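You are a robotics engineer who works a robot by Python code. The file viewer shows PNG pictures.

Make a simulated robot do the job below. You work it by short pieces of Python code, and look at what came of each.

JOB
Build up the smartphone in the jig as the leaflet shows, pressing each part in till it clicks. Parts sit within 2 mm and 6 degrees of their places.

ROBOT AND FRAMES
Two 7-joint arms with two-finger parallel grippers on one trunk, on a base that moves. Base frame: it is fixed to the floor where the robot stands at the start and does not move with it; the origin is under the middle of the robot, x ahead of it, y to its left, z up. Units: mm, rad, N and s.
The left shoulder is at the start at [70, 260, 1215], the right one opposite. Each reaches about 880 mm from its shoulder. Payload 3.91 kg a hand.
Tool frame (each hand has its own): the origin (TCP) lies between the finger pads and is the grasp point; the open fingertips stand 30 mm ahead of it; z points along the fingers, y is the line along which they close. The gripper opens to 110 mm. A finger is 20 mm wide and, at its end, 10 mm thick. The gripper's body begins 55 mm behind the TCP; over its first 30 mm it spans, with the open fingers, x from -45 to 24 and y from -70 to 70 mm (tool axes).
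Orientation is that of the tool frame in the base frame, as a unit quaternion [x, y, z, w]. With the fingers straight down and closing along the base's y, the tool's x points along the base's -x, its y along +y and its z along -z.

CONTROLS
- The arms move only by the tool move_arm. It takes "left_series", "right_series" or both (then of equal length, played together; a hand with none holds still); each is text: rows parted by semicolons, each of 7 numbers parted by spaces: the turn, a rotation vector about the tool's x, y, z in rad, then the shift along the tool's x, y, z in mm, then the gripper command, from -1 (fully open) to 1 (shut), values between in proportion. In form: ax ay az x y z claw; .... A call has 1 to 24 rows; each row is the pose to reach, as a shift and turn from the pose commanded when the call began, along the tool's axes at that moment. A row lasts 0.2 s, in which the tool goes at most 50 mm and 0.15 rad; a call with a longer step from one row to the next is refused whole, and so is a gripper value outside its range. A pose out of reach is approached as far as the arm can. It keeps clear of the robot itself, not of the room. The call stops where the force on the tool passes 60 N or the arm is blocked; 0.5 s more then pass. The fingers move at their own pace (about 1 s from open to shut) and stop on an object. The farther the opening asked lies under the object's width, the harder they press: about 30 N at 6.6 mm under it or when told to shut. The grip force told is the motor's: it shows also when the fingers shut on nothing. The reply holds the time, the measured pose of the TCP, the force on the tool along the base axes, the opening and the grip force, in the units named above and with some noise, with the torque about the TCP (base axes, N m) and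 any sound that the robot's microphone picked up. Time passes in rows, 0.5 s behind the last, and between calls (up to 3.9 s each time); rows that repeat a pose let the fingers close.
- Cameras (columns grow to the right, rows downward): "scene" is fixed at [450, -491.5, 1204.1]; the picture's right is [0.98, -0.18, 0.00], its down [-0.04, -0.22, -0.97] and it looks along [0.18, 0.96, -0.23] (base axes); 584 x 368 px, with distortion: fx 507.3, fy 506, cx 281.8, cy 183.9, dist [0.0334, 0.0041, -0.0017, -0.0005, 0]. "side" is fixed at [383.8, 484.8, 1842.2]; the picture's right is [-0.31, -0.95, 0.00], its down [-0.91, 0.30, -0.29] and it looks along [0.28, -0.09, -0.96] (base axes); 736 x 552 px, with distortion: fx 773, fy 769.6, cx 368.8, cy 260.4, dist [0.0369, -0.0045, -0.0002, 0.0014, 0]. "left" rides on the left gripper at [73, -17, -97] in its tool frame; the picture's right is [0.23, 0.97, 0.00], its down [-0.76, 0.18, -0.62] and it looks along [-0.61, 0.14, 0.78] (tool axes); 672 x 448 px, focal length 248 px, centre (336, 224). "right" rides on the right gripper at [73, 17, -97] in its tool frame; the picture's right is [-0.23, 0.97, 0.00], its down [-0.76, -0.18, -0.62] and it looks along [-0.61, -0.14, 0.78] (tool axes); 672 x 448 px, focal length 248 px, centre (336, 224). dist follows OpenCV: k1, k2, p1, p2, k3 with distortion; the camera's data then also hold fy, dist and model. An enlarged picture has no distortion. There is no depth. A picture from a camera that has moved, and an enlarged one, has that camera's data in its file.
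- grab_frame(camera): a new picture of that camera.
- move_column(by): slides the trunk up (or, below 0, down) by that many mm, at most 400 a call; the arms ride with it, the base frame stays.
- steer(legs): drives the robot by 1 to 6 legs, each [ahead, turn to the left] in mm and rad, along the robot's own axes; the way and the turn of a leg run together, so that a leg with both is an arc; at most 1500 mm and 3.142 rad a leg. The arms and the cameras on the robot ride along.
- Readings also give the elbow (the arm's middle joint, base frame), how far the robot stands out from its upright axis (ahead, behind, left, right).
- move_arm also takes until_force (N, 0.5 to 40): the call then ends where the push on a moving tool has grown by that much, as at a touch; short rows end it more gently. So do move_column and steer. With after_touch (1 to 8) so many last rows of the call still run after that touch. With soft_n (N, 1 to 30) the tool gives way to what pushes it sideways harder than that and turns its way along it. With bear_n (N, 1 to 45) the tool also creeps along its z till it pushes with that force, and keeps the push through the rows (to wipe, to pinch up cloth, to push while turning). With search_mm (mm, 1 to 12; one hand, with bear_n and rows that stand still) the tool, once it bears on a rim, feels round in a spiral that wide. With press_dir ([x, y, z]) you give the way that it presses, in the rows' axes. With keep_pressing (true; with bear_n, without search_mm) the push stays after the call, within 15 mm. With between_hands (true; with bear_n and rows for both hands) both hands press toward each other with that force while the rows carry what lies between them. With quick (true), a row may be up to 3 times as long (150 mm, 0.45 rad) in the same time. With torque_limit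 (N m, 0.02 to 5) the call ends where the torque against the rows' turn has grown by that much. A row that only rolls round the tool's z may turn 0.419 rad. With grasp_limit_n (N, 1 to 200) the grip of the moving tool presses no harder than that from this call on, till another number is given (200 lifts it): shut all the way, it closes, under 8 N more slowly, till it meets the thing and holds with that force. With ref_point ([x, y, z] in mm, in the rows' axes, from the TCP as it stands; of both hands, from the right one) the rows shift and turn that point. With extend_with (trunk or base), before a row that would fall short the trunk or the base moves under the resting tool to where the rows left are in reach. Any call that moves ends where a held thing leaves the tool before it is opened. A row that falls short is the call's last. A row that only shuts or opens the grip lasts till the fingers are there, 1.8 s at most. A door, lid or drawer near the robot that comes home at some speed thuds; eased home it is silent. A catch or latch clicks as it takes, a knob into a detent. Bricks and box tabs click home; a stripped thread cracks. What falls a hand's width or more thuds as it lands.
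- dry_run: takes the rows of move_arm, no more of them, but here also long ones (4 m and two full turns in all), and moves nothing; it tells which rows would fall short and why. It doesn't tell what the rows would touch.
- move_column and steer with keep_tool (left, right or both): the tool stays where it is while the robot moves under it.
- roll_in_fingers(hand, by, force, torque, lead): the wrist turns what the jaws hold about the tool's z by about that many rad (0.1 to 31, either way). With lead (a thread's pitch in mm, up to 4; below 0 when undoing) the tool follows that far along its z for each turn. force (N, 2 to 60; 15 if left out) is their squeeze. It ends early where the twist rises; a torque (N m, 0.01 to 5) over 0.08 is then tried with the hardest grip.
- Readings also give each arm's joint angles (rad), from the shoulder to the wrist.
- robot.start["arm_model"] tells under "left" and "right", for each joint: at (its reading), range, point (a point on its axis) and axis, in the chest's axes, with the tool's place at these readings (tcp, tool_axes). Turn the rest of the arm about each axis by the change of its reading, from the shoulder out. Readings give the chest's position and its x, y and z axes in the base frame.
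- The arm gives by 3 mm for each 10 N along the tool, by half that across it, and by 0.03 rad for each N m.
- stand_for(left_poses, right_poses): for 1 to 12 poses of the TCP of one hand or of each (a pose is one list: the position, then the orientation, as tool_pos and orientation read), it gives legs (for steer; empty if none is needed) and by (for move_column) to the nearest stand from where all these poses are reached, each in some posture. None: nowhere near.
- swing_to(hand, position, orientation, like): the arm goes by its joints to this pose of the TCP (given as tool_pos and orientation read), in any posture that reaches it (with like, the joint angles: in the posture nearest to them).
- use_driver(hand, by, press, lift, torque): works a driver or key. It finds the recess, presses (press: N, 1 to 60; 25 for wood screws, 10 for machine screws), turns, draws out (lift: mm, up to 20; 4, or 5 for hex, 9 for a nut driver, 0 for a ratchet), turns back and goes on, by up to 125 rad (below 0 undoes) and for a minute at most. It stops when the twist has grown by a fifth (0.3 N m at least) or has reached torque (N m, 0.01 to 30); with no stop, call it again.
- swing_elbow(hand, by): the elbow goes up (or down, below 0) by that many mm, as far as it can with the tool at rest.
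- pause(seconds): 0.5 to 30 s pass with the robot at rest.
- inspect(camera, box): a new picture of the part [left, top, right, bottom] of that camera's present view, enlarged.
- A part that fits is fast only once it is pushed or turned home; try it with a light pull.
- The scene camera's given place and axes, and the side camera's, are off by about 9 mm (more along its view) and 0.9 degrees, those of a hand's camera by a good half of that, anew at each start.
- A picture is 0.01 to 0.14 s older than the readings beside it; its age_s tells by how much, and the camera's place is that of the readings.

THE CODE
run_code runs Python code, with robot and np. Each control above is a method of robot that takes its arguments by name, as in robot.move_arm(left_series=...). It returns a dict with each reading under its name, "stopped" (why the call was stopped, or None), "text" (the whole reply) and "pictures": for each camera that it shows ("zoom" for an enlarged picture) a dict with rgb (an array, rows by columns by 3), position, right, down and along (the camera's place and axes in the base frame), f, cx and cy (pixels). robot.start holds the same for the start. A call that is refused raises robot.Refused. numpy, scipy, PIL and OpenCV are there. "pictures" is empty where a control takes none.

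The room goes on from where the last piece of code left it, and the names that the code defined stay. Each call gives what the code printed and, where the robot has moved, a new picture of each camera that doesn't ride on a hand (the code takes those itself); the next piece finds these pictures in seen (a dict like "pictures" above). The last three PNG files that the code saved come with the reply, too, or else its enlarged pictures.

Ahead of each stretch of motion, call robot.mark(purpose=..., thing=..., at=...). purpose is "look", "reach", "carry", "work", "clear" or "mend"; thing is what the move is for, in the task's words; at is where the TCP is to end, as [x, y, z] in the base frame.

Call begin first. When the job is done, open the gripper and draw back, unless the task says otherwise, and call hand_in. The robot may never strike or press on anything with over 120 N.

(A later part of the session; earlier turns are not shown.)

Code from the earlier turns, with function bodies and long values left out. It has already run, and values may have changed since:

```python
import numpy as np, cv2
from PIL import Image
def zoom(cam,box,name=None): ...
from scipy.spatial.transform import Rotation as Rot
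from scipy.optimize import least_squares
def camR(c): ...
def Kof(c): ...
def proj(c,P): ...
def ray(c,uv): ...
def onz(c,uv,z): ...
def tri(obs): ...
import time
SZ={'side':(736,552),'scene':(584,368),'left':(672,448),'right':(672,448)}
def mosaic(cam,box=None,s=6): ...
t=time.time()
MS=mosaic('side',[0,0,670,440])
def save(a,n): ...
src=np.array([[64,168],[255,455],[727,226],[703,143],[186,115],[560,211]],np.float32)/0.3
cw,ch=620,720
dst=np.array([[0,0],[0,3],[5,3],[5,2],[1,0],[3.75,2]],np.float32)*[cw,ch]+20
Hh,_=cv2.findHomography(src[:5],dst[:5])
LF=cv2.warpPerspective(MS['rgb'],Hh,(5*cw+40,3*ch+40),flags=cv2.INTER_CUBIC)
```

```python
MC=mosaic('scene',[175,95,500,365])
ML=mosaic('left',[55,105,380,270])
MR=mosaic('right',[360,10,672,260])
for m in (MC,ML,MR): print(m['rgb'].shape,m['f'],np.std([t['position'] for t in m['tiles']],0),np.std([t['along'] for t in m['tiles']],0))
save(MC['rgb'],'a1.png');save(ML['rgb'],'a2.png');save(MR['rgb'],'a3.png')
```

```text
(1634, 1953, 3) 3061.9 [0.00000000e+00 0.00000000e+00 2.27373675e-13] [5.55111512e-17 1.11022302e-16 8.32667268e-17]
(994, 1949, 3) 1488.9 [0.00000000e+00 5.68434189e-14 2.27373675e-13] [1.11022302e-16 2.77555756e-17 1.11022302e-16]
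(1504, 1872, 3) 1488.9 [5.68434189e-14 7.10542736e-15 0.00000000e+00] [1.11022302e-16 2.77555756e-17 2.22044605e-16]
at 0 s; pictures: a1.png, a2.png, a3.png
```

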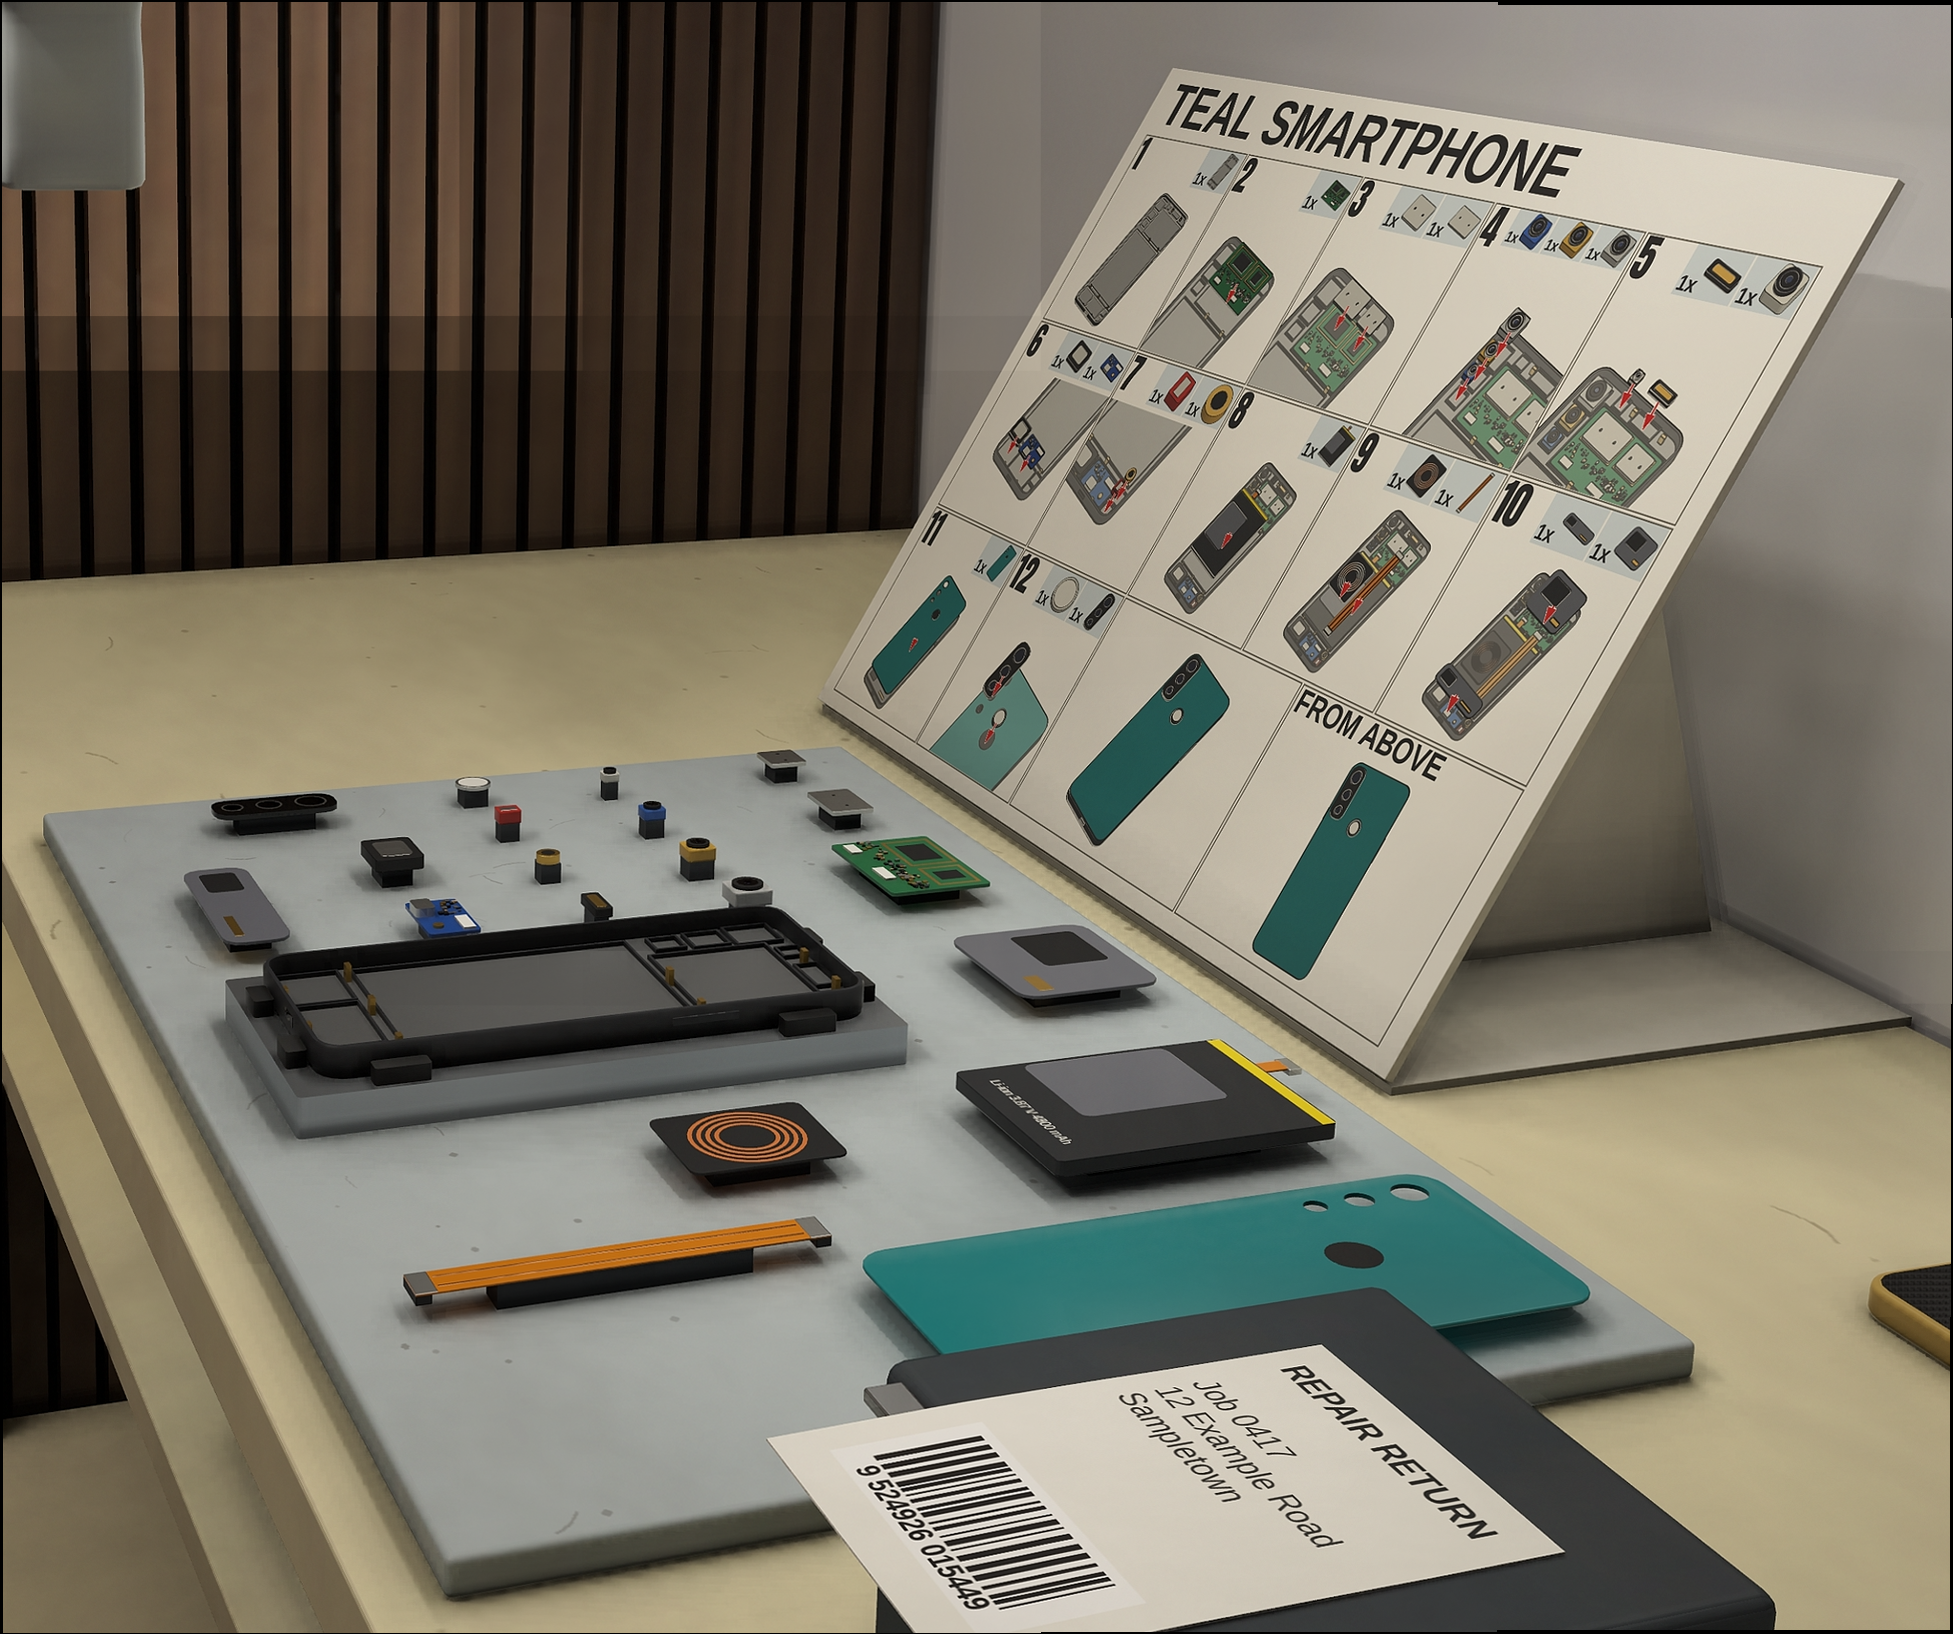

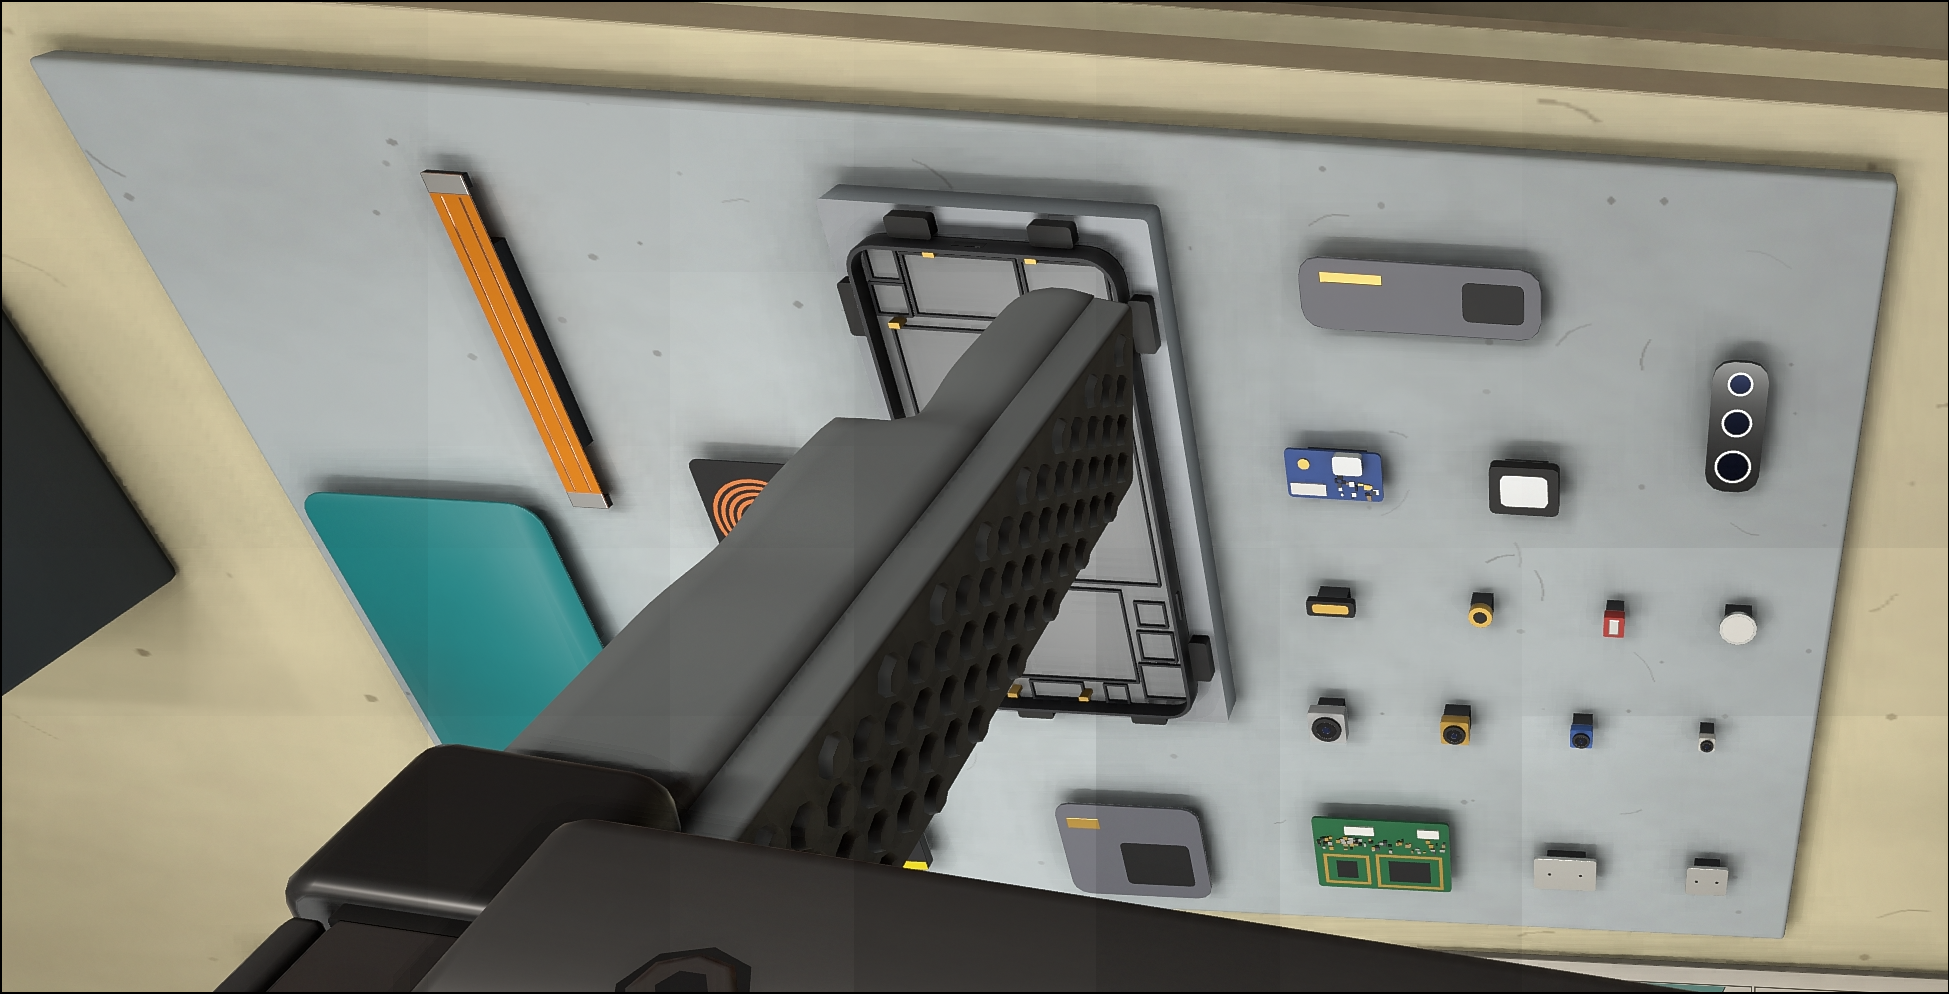

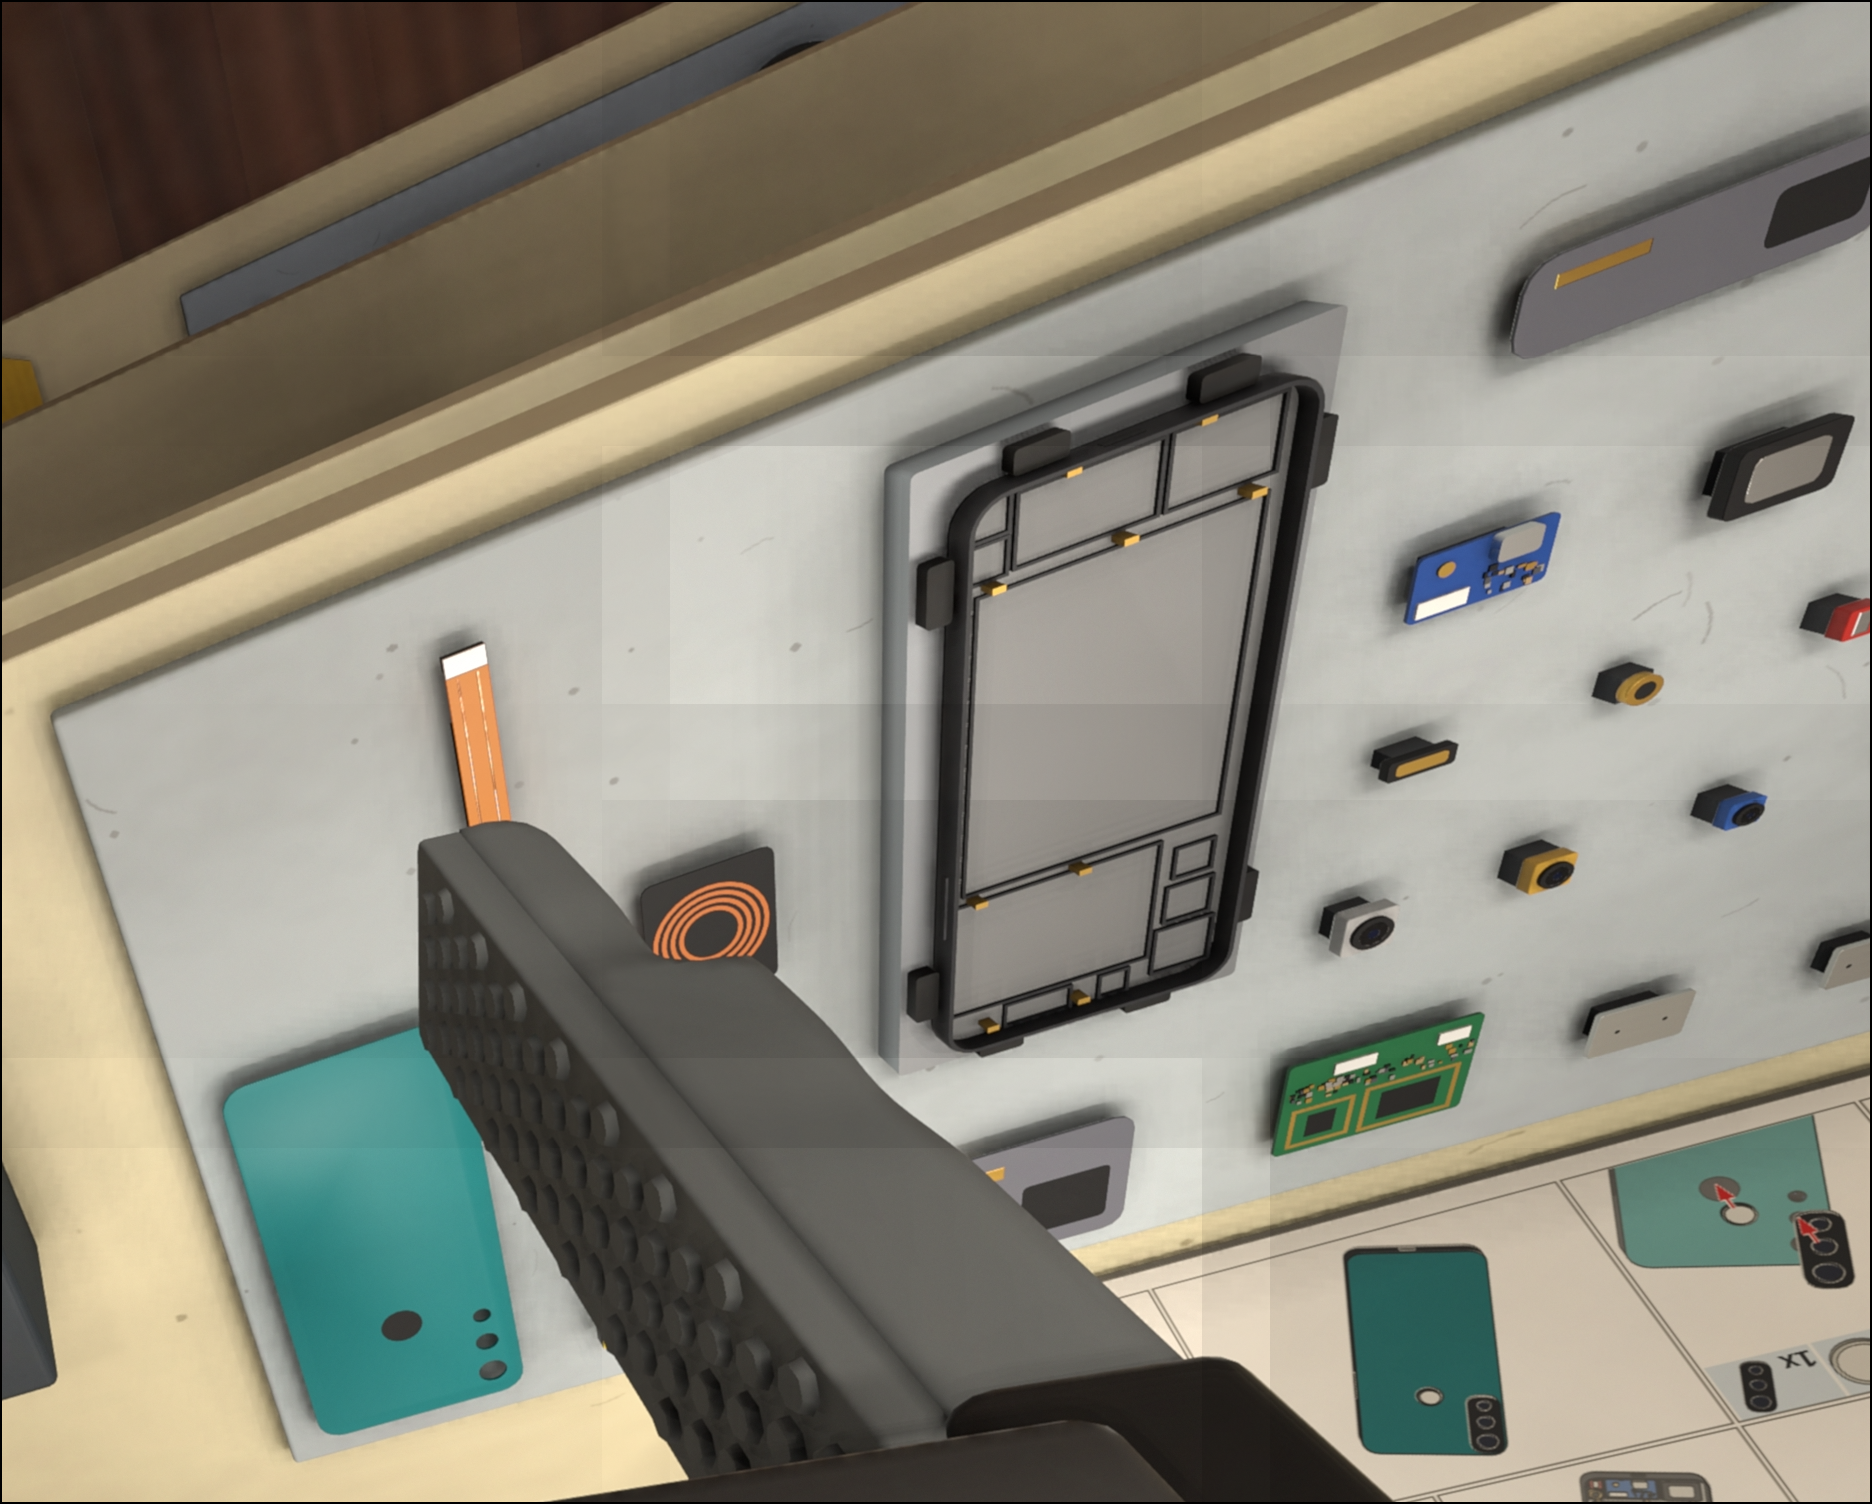

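```python
VIEWS={'S0':MS,'C0':MC,'L0':ML,'R0':MR}
man={
'fp':dict(C0=(473,783),L0=(1738,628),S0=(481,619)),
'motor':dict(C0=(547,853),L0=(1480,617),R0=(1645,689),S0=(590.5,564)),
'ear':dict(C0=(597,899),L0=(1330,609),R0=(1422,764),S0=(653,533)),
'spk':dict(C0=(392,847),L0=(1523,492),R0=(1789,468),S0=(602,634)),
'coil':dict(C0=(747,1135),R0=(711,931),S0=(882,450)),
'backfp':dict(C0=(1354,1255),R0=(402,1326),S0=(933,259)),
'shB':dict(C0=(840,801),L0=(1565,875),R0=(1641,1025),S0=(483,441)),
'shS':dict(C0=(781,758),L0=(1706,882),S0=(415,474)),
'lens':dict(C0=(269,804),L0=(1737,423),S0=(536,711)),
'flexN':dict(C0=(418,1282),L0=(446,184),R0=(464,662),S0=(1020,541)),
'flexF':dict(C0=(813,1226),L0=(587,500),S0=(950,424)),
'lf1':dict(C0=(1176,716),R0=(1430,1396),S0=(504,273)),
'lf2':dict(C0=(1173,68),S0=(22,131)),
'bcg':dict(C0=(234,926),L0=(1350,278),R0=(1604,264),S0=(707,685)),
'tcg':dict(C0=(1038,984),L0=(1083,823),S0=(710,353)),
}
OBS={}
for k,d in man.items():
    OBS[k]={v:(np.array(uv)/0.3+1.2 if v=='S0' else np.array(uv,float),2.0) for v,uv in d.items()}
CORR={c:np.zeros(6) for c in('side','scene','left','right')}
SHOT={}
def ortho_axes(c):
    U,_,Vt=np.linalg.svd(camR(c));return U@Vt
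def corrected(c,corr=None,shot=None):
    if corr is None: corr=CORR[c['cam']]
    if '_R' not in c: c['_R']=ortho_axes(c)
    R=c['_R'];p=c['position']+R.T@corr[3:]
    R2=Rot.from_rotvec(corr[:3]).as_matrix().T@R
    if shot is not None:
        p=p+shot[3:];R2=R2@Rot.from_rotvec(shot[:3]).as_matrix().T
    o={k:v for k,v in c.items() if k!='_R'};o.update(position=p,right=R2[0],down=R2[1],along=R2[2]);return o
def V(n): return corrected(VIEWS[n],None,SHOT.get(n))
PTS={}
EXTRA=[]
def BA(verbose=True,sp=0.5,sr=0.001):
    cams=list(CORR);shots=[n for n in VIEWS if VIEWS[n]['cam'] in('left','right') and any(n in o for o in OBS.values())]
    names=[k for k in OBS if len(OBS[k])>=2]
    for k in names:
        if k not in PTS: PTS[k]=tri([(V(v),o[0]) for v,o in OBS[k].items()])[0]
    x0=np.concatenate([CORR[c] for c in cams]+[SHOT.get(s,np.zeros(6)) for s in shots]+[PTS[k] for k in names])
    nc=6*len(cams);ns=6*len(shots)
    byv={}
    for i,k in enumerate(names):
        for v,(uv,s) in OBS[k].items(): byv.setdefault(v,[]).append((i,uv,s))
    byv={v:(np.array([a[0] for a in l]),np.array([a[1] for a in l]),np.array([a[2] for a in l])) for v,l in byv.items()}
    def f(x,det=False):
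        C=dict(zip(cams,x[:nc].reshape(-1,6)));Sh=dict(zip(shots,x[nc:nc+ns].reshape(-1,6)));P=x[nc+ns:].reshape(-1,3)
        r=[];D={}
        for v,(ii,uv,s) in byv.items():
            e=proj(corrected(VIEWS[v],C[VIEWS[v]['cam']],Sh.get(v)),P[ii])-uv;D[v]=e
            e=e/s[:,None];n=np.linalg.norm(e,axis=1,keepdims=True)+1e-9
            r.append((e/n*np.sqrt(2*4*(np.sqrt(1+n**2/4)-1))).ravel())
        if det: return D
        for c in cams:
            k=1 if c in('side','scene') else .55
            r.append(C[c]/(k*np.array([.009,.009,.009,5,5,8])))
        for s in shots: r.append(Sh[s]/np.array([sr]*3+[sp]*3))
        for g in EXTRA: r.append(np.atleast_1d(g(C,Sh,dict(zip(names,P)))))
        return np.concatenate(r)
    sol=least_squares(f,x0,x_scale='jac',method='lm');x=sol.x
    CORR.update(zip(cams,x[:nc].reshape(-1,6)));SHOT.update(zip(shots,x[nc:nc+ns].reshape(-1,6)));PTS.update(zip(names,x[nc+ns:].reshape(-1,3)))
    D=f(x,True)
    cov=np.linalg.inv(sol.jac.T@sol.jac);sd=np.sqrt(np.diag(cov))
    if verbose:
        for c in cams: print(c,np.round(np.degrees(CORR[c][:3]),2),np.round(CORR[c][3:],2))
        for v,e in D.items():
            n=np.linalg.norm(e,axis=1);print(v,len(e),'rms %.2f'%np.sqrt((e**2).mean()),'worst',names[byv[v][0][n.argmax()]],round(n.max(),1),np.round(SHOT[v]*[1e3,1e3,1e3,1,1,1],2) if v in SHOT else '')
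        print('sd of first pt',sd[nc+ns:nc+ns+3])
    return {(names[i],v):D[v][j] for v in byv for j,i in enumerate(byv[v][0])}
np.set_printoptions(suppress=True,precision=2,linewidth=160)
BA()
for k in PTS: print(k,PTS[k])
def ortho(c,ctr,z,size,res=0.1,yaw=0.):
    # picture up = +x (turned by yaw), picture left = +y
    h,w=int(size[0]/res),int(size[1]/res)
    a=-(np.arange(h)-(h-1)/2)*res;b=-(np.arange(w)-(w-1)/2)*res
    A,B=np.meshgrid(a,b,indexing='ij');cs,sn=np.cos(yaw),np.sin(yaw)
    P=np.c_[(ctr[0]+cs*A-sn*B).ravel(),(ctr[1]+sn*A+cs*B).ravel(),np.full(A.size,z)]
    uv=proj(c,P).astype(np.float32).reshape(h,w,2)
    return cv2.remap(c['rgb'],uv[...,0],uv[...,1],cv2.INTER_CUBIC)
save(ortho(V('S0'),(660,340),872,(380,580),0.33),'a1.png')
```

```text
side [-0.18 -0.37 -0.49] [ 0.56 -0.02  1.71]
scene [ 0.28  0.49 -1.27] [ 5.22  3.42 -3.71]
left [ 0.17 -0.36 -0.01] [-0.94 -0.33 -9.05]
right [ 0.24 -0.22  0.1 ] [ 2.69 -0.81  3.14]
C0 15 rms 0.65 worst flexF 2.0 
L0 11 rms 0.46 worst ear 1.3 [-0.23  0.07 -0.16 -0.07 -0.05  0.08]
S0 15 rms 0.54 worst flexF 1.9 
R0 9 rms 0.77 worst coil 1.7 [-0.04  0.19 -0.16  0.02  0.09 -0.05]
sd of first pt [3.3  3.17 4.36]
fp [596.45 552.42 869.77]
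motor [610.46 466.91 871.57]
ear [618.62 417.48 872.15]
spk [559.12 473.72 873.16]
coil [627.82 237.81 869.43]
backfp [759.78 147.54 870.32]
shB [723.72 515.51 870.41]
shS [714.55 569.62 870.23]
lens [522.18 533.29 870.64]
flexN [533.03 166.77 868.81]
flexF [632.03 182.79 869.17]
lf1 [828.4  464.84 913.36]
lf2 [ 906.25  715.59 1116.43]
bcg [503.32 414.26 869.62]
tcg [739.06 334.31 869.58]
at 0 s; pictures: a1.png
```

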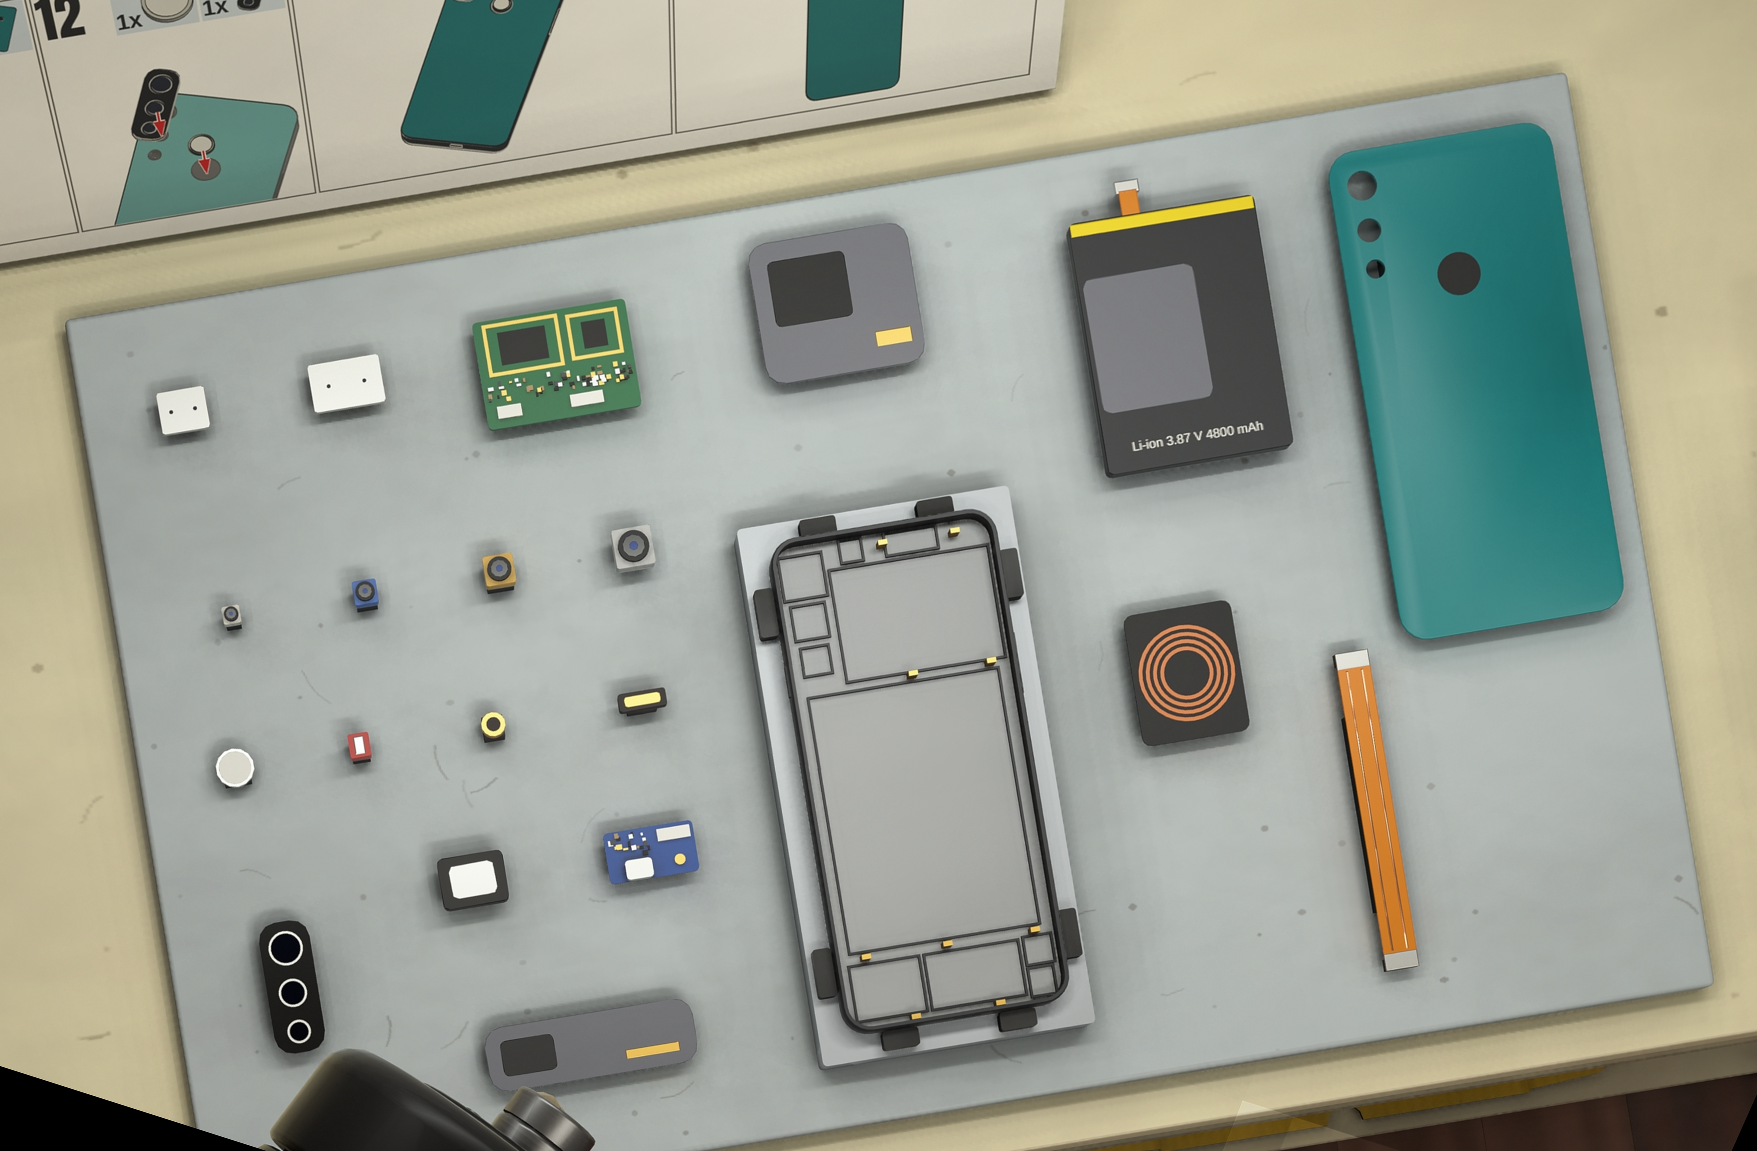

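```python
ML2=mosaic('left',[400,180,512,300]);MR2=mosaic('right',[170,185,280,300]);MC2=mosaic('scene',[125,30,215,135])
save(ML2['rgb'],'a1.png');save(MR2['rgb'],'a2.png');save(cv2.resize(MC2['rgb'],None,fx=2,fy=2,interpolation=cv2.INTER_CUBIC),'a3.png')
def Tool(r,h): return np.array(r[h+'_tool_pos'],float),Rot.from_quat(r[h+'_orientation']).as_matrix()
for h,ms in(('left',(ML,ML2)),('right',(MR,MR2))):
    p,R=Tool(robot.start,h);print(h,robot.start[h+'_orientation'],R.T@(ms[0]['position']-p),(R.T@camR(ms[0]).T).T.round(4).tolist())
    for m,s in zip(ms,(-1,1) if h=='left' else (1,-1)):
        print(proj(corrected(m),[p+R@[x,s*55,30] for x in(10,-10)]))
    print('scene',proj(corrected(MC2),[p+R@[x,s*y,30] for s in(-1,1) for y in (55,65) for x in(10,-10)])*2)
```

```text
left [0.001, 1.0, 0.0, 0.0] [ 71.26 -18.14 -97.1 ] [[0.2287, 0.9735, 0.0011], [-0.7616, 0.1796, -0.6226], [-0.6063, 0.1415, 0.7826]]
[[1179.58  310.69]
 [1175.87  491.39]]
[[182.79  88.86]
 [101.97 237.12]]
scene [[282.56 801.61]
 [423.67 803.48]
 [277.31 805.55]
 [419.96 807.43]
 [333.72 763.25]
 [459.84 765.07]
 [337.85 760.16]
 [462.75 761.97]]
right [-0.001, 1.0, -0.001, 0.0] [ 73.07  15.85 -98.23] [[-0.2291, 0.9734, -0.0019], [-0.7605, -0.1804, -0.6236], [-0.6074, -0.1415, 0.7817]]
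[[ 430.05  852.58]
 [ 430.11 1049.49]]
[[420.49  55.16]
 [508.91 212.93]]
scene [[ 668.47 1141.15]
 [ 943.45 1142.  ]
 [ 666.87 1156.1 ]
 [ 947.76 1156.85]
 [ 682.44 1010.59]
 [ 905.73 1012.15]
 [ 683.45 1001.12]
 [ 902.99 1002.72]]
at 0 s; pictures: a1.png, a2.png, a3.png
```

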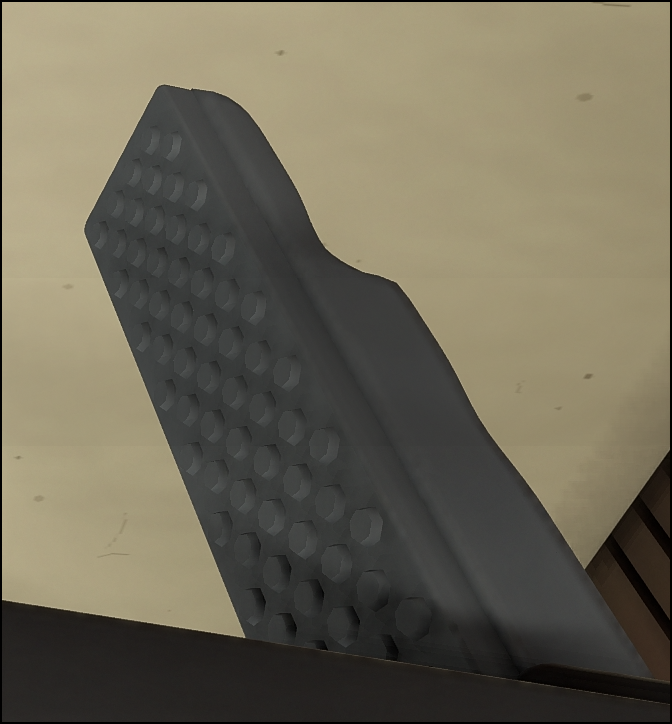

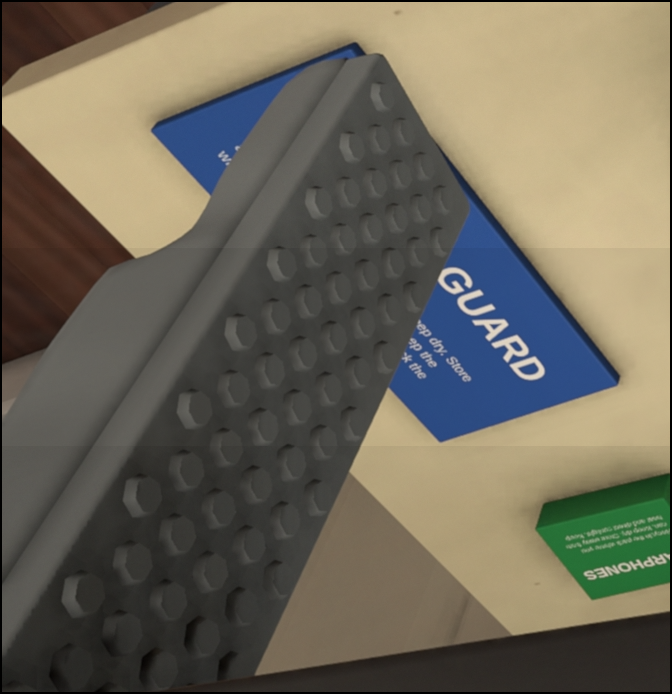

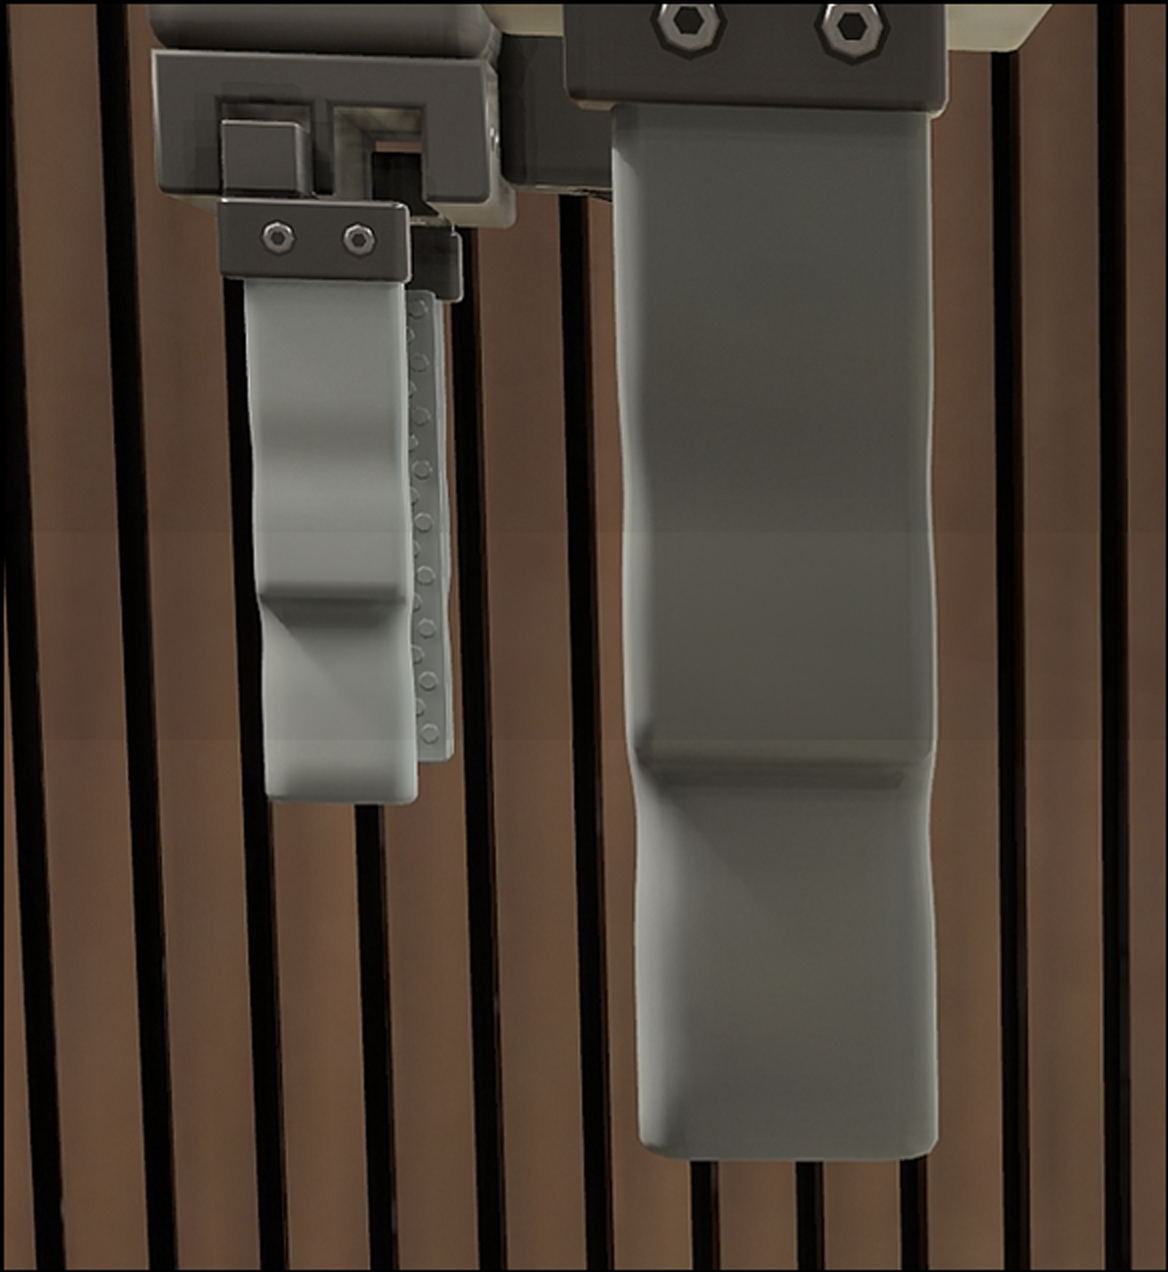

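```python
def mount(h):
    s=1 if h=='left' else -1
    al=np.array([-0.6075,0.1412*s,0.7817]);al/=np.linalg.norm(al)
    ri=np.cross([0,0,1],al)*-1;ri/=np.linalg.norm(ri)
    return np.array([73,-17*s,-97.]),np.array([ri,np.cross(al,ri),al])
print(mount('left'),mount('right'))
def tool_of(c,shot=None):
    o=corrected(c,np.zeros(6),shot);t,M=mount(c['cam']);R=camR(o).T@M
    return o['position']-R@t,R
print(tool_of(ML),tool_of(MR))
def g_fing(C,Sh,P):
    r=[];w=10.2
    for h,m,s,uv in(('left',ML,-1,[(1133,305),(1133,482)]),('left',ML2,1,[(160,85),(85,229)]),('right',MR,1,[(419,845),(420,1040)]),('right',MR2,-1,[(382,54),(470,210)])):
        p,R=tool_of(m);r.append(((proj(corrected(m,C[h]),[p+R@[x,s*55,30] for x in(w,-w)])-uv)/3).ravel())
    return np.concatenate(r)
def g_sc(C,Sh,P):
    r=[]
    for v,uv in(('L0',(341.5,803)),('R0',(789,1160))):
        p,R=tool_of(VIEWS[v],Sh[v]);r.append((proj(corrected(MC2,C['scene']),p+R@[0,-61,30])[0]-np.array(uv)/2)/2.5)
    return np.concatenate(r)
EXTRA[:]=[g_fing,g_sc]
BA();print(g_fing(CORR,SHOT,PTS)*3,g_sc(CORR,SHOT,PTS)*2.5)
for k in PTS: print(k,PTS[k])
```

```text
(array([ 73., -17., -97.]), array([[ 0.23,  0.97, -0.  ],
       [-0.76,  0.18, -0.62],
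       [-0.61,  0.14,  0.78]])) (array([ 73.,  17., -97.]), array([[-0.23,  0.97, -0.  ],
       [-0.76, -0.18, -0.62],
       [-0.61, -0.14,  0.78]]))
(array([ 397.39,  492.79, 1178.2 ]), array([[-1., -0., -0.],
       [-0.,  1., -0.],
       [ 0., -0., -1.]])) (array([ 456.93,   19.23, 1182.03]), array([[-1.,  0.,  0.],
       [ 0.,  1., -0.],
       [-0., -0., -1.]]))
side [-0.05 -0.43 -0.38] [-0.18 -0.47  2.18]
scene [ 0.12  0.68 -1.34] [ 4.88  0.66 -3.65]
left [-0.01 -0.59 -0.03] [ 1.51  0.46 -5.72]
right [ 0.18 -0.16  0.24] [ 3.78 -0.11  5.78]
C0 15 rms 0.82 worst flexN 3.3 
L0 11 rms 0.55 worst ear 1.4 [-0.39  0.02 -0.3  -0.13 -0.15  0.19]
S0 15 rms 0.57 worst flexF 1.8 
R0 9 rms 1.01 worst flexN 2.5 [ 0.02  0.25 -0.08  0.08  0.17 -0.18]
sd of first pt [1.4  1.29 1.93]
[ 0.91 -4.79  2.05  5.89  1.92 -5.19 -4.75  4.81 -1.03 -4.81 -1.33  6.93 -2.23 -5.07  4.97  3.87] [ 0.19 -0.25 -0.51 -0.79]
fp [600.08 553.58 868.92]
motor [613.89 468.   871.06]
ear [621.96 418.51 871.68]
spk [562.54 474.89 872.55]
coil [630.73 238.76 869.28]
backfp [762.69 148.31 870.36]
shB [727.35 516.49 870.05]
shS [718.45 570.63 869.44]
lens [525.65 534.54 869.8 ]
flexN [535.81 167.99 868.61]
flexF [634.87 183.85 869.2 ]
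lf1 [832.02 465.6  913.16]
lf2 [ 910.44  716.54 1116.01]
bcg [506.64 415.48 868.91]
tcg [742.4  335.09 869.45]
at 0 s; pictures: none, as the robot has not moved
```

```python
def g_fing(C,Sh,P):
    r=[];w=10.8
    for h,m,s,uv in(('left',ML,-1,[(1133,305),(1133,482)]),('left',ML2,1,[(160,85),(85,229)]),('right',MR,1,[(419,845),(420,1040)]),('right',MR2,-1,[(382,54),(470,210)])):
        p,R=tool_of(m);r.append(((proj(corrected(m,C[h]),[p+R@[x,s*55,30] for x in(w,-w)])-uv)/3).ravel())
    return np.concatenate(r)
EXTRA[:]=[g_fing,g_sc]
BA();print(g_fing(CORR,SHOT,PTS)*3)
d=PTS['flexF']-PTS['flexN'];print(np.degrees(np.arctan2(d[1],d[0])))
def grid(img,res,step=5,off=(0,0)):
    im=img.copy();h,w=im.shape[:2]
    for k in range(-60,61):
        a=k*step
        r=int(round((h-1)/2-(a-off[0])/res));c=int(round((w-1)/2-(a-off[1])/res))
        if 0<=r<h:
            cv2.line(im,(0,r),(8,r),(255,0,0),1);cv2.putText(im,str(a),(9,r+4),0,.4,(255,0,0),1)
        if 0<=c<w:
            cv2.line(im,(c,0),(c,8),(255,0,0),1);cv2.putText(im,str(a),(c-8,20),0,.4,(255,0,0),1)
    return im
YAW=np.radians(9.2)
o=ortho(V('S0'),(599,327),876,(190,100),0.125,YAW);save(grid(o,.125,10),'a1.png')
save(cv2.resize(MC['rgb'][880:1150,210:920],None,fx=2.7,fy=2.7,interpolation=cv2.INTER_CUBIC),'a2.png')
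save(cv2.resize(MC['rgb'][730:1030,170:1170],None,fx=2,fy=2,interpolation=cv2.INTER_CUBIC),'a3.png')
```

```text
side [-0.01 -0.43 -0.38] [-0.33 -0.18  1.64]
scene [ 0.16  0.7  -1.45] [ 4.82  0.82 -3.42]
left [-0.12 -0.61 -0.05] [ 1.59  0.14 -6.05]
right [ 0.06 -0.13  0.25] [ 3.67 -0.43  5.44]
C0 15 rms 0.79 worst flexN 3.1 
L0 11 rms 0.55 worst ear 1.4 [-0.36  0.04 -0.28 -0.14 -0.13  0.2 ]
S0 15 rms 0.57 worst flexF 1.8 
R0 9 rms 0.98 worst flexN 2.4 [-0.02  0.27 -0.11  0.09  0.15 -0.19]
sd of first pt [1.4  1.29 1.92]
[  1.67  -9.61   2.93  11.47   3.24  -9.44  -8.09   9.08  -1.9  -10.05  -2.27  13.08  -3.79  -9.61   8.85   8.43]
9.104723000710807
at 0 s; pictures: a1.png, a2.png, a3.png
```

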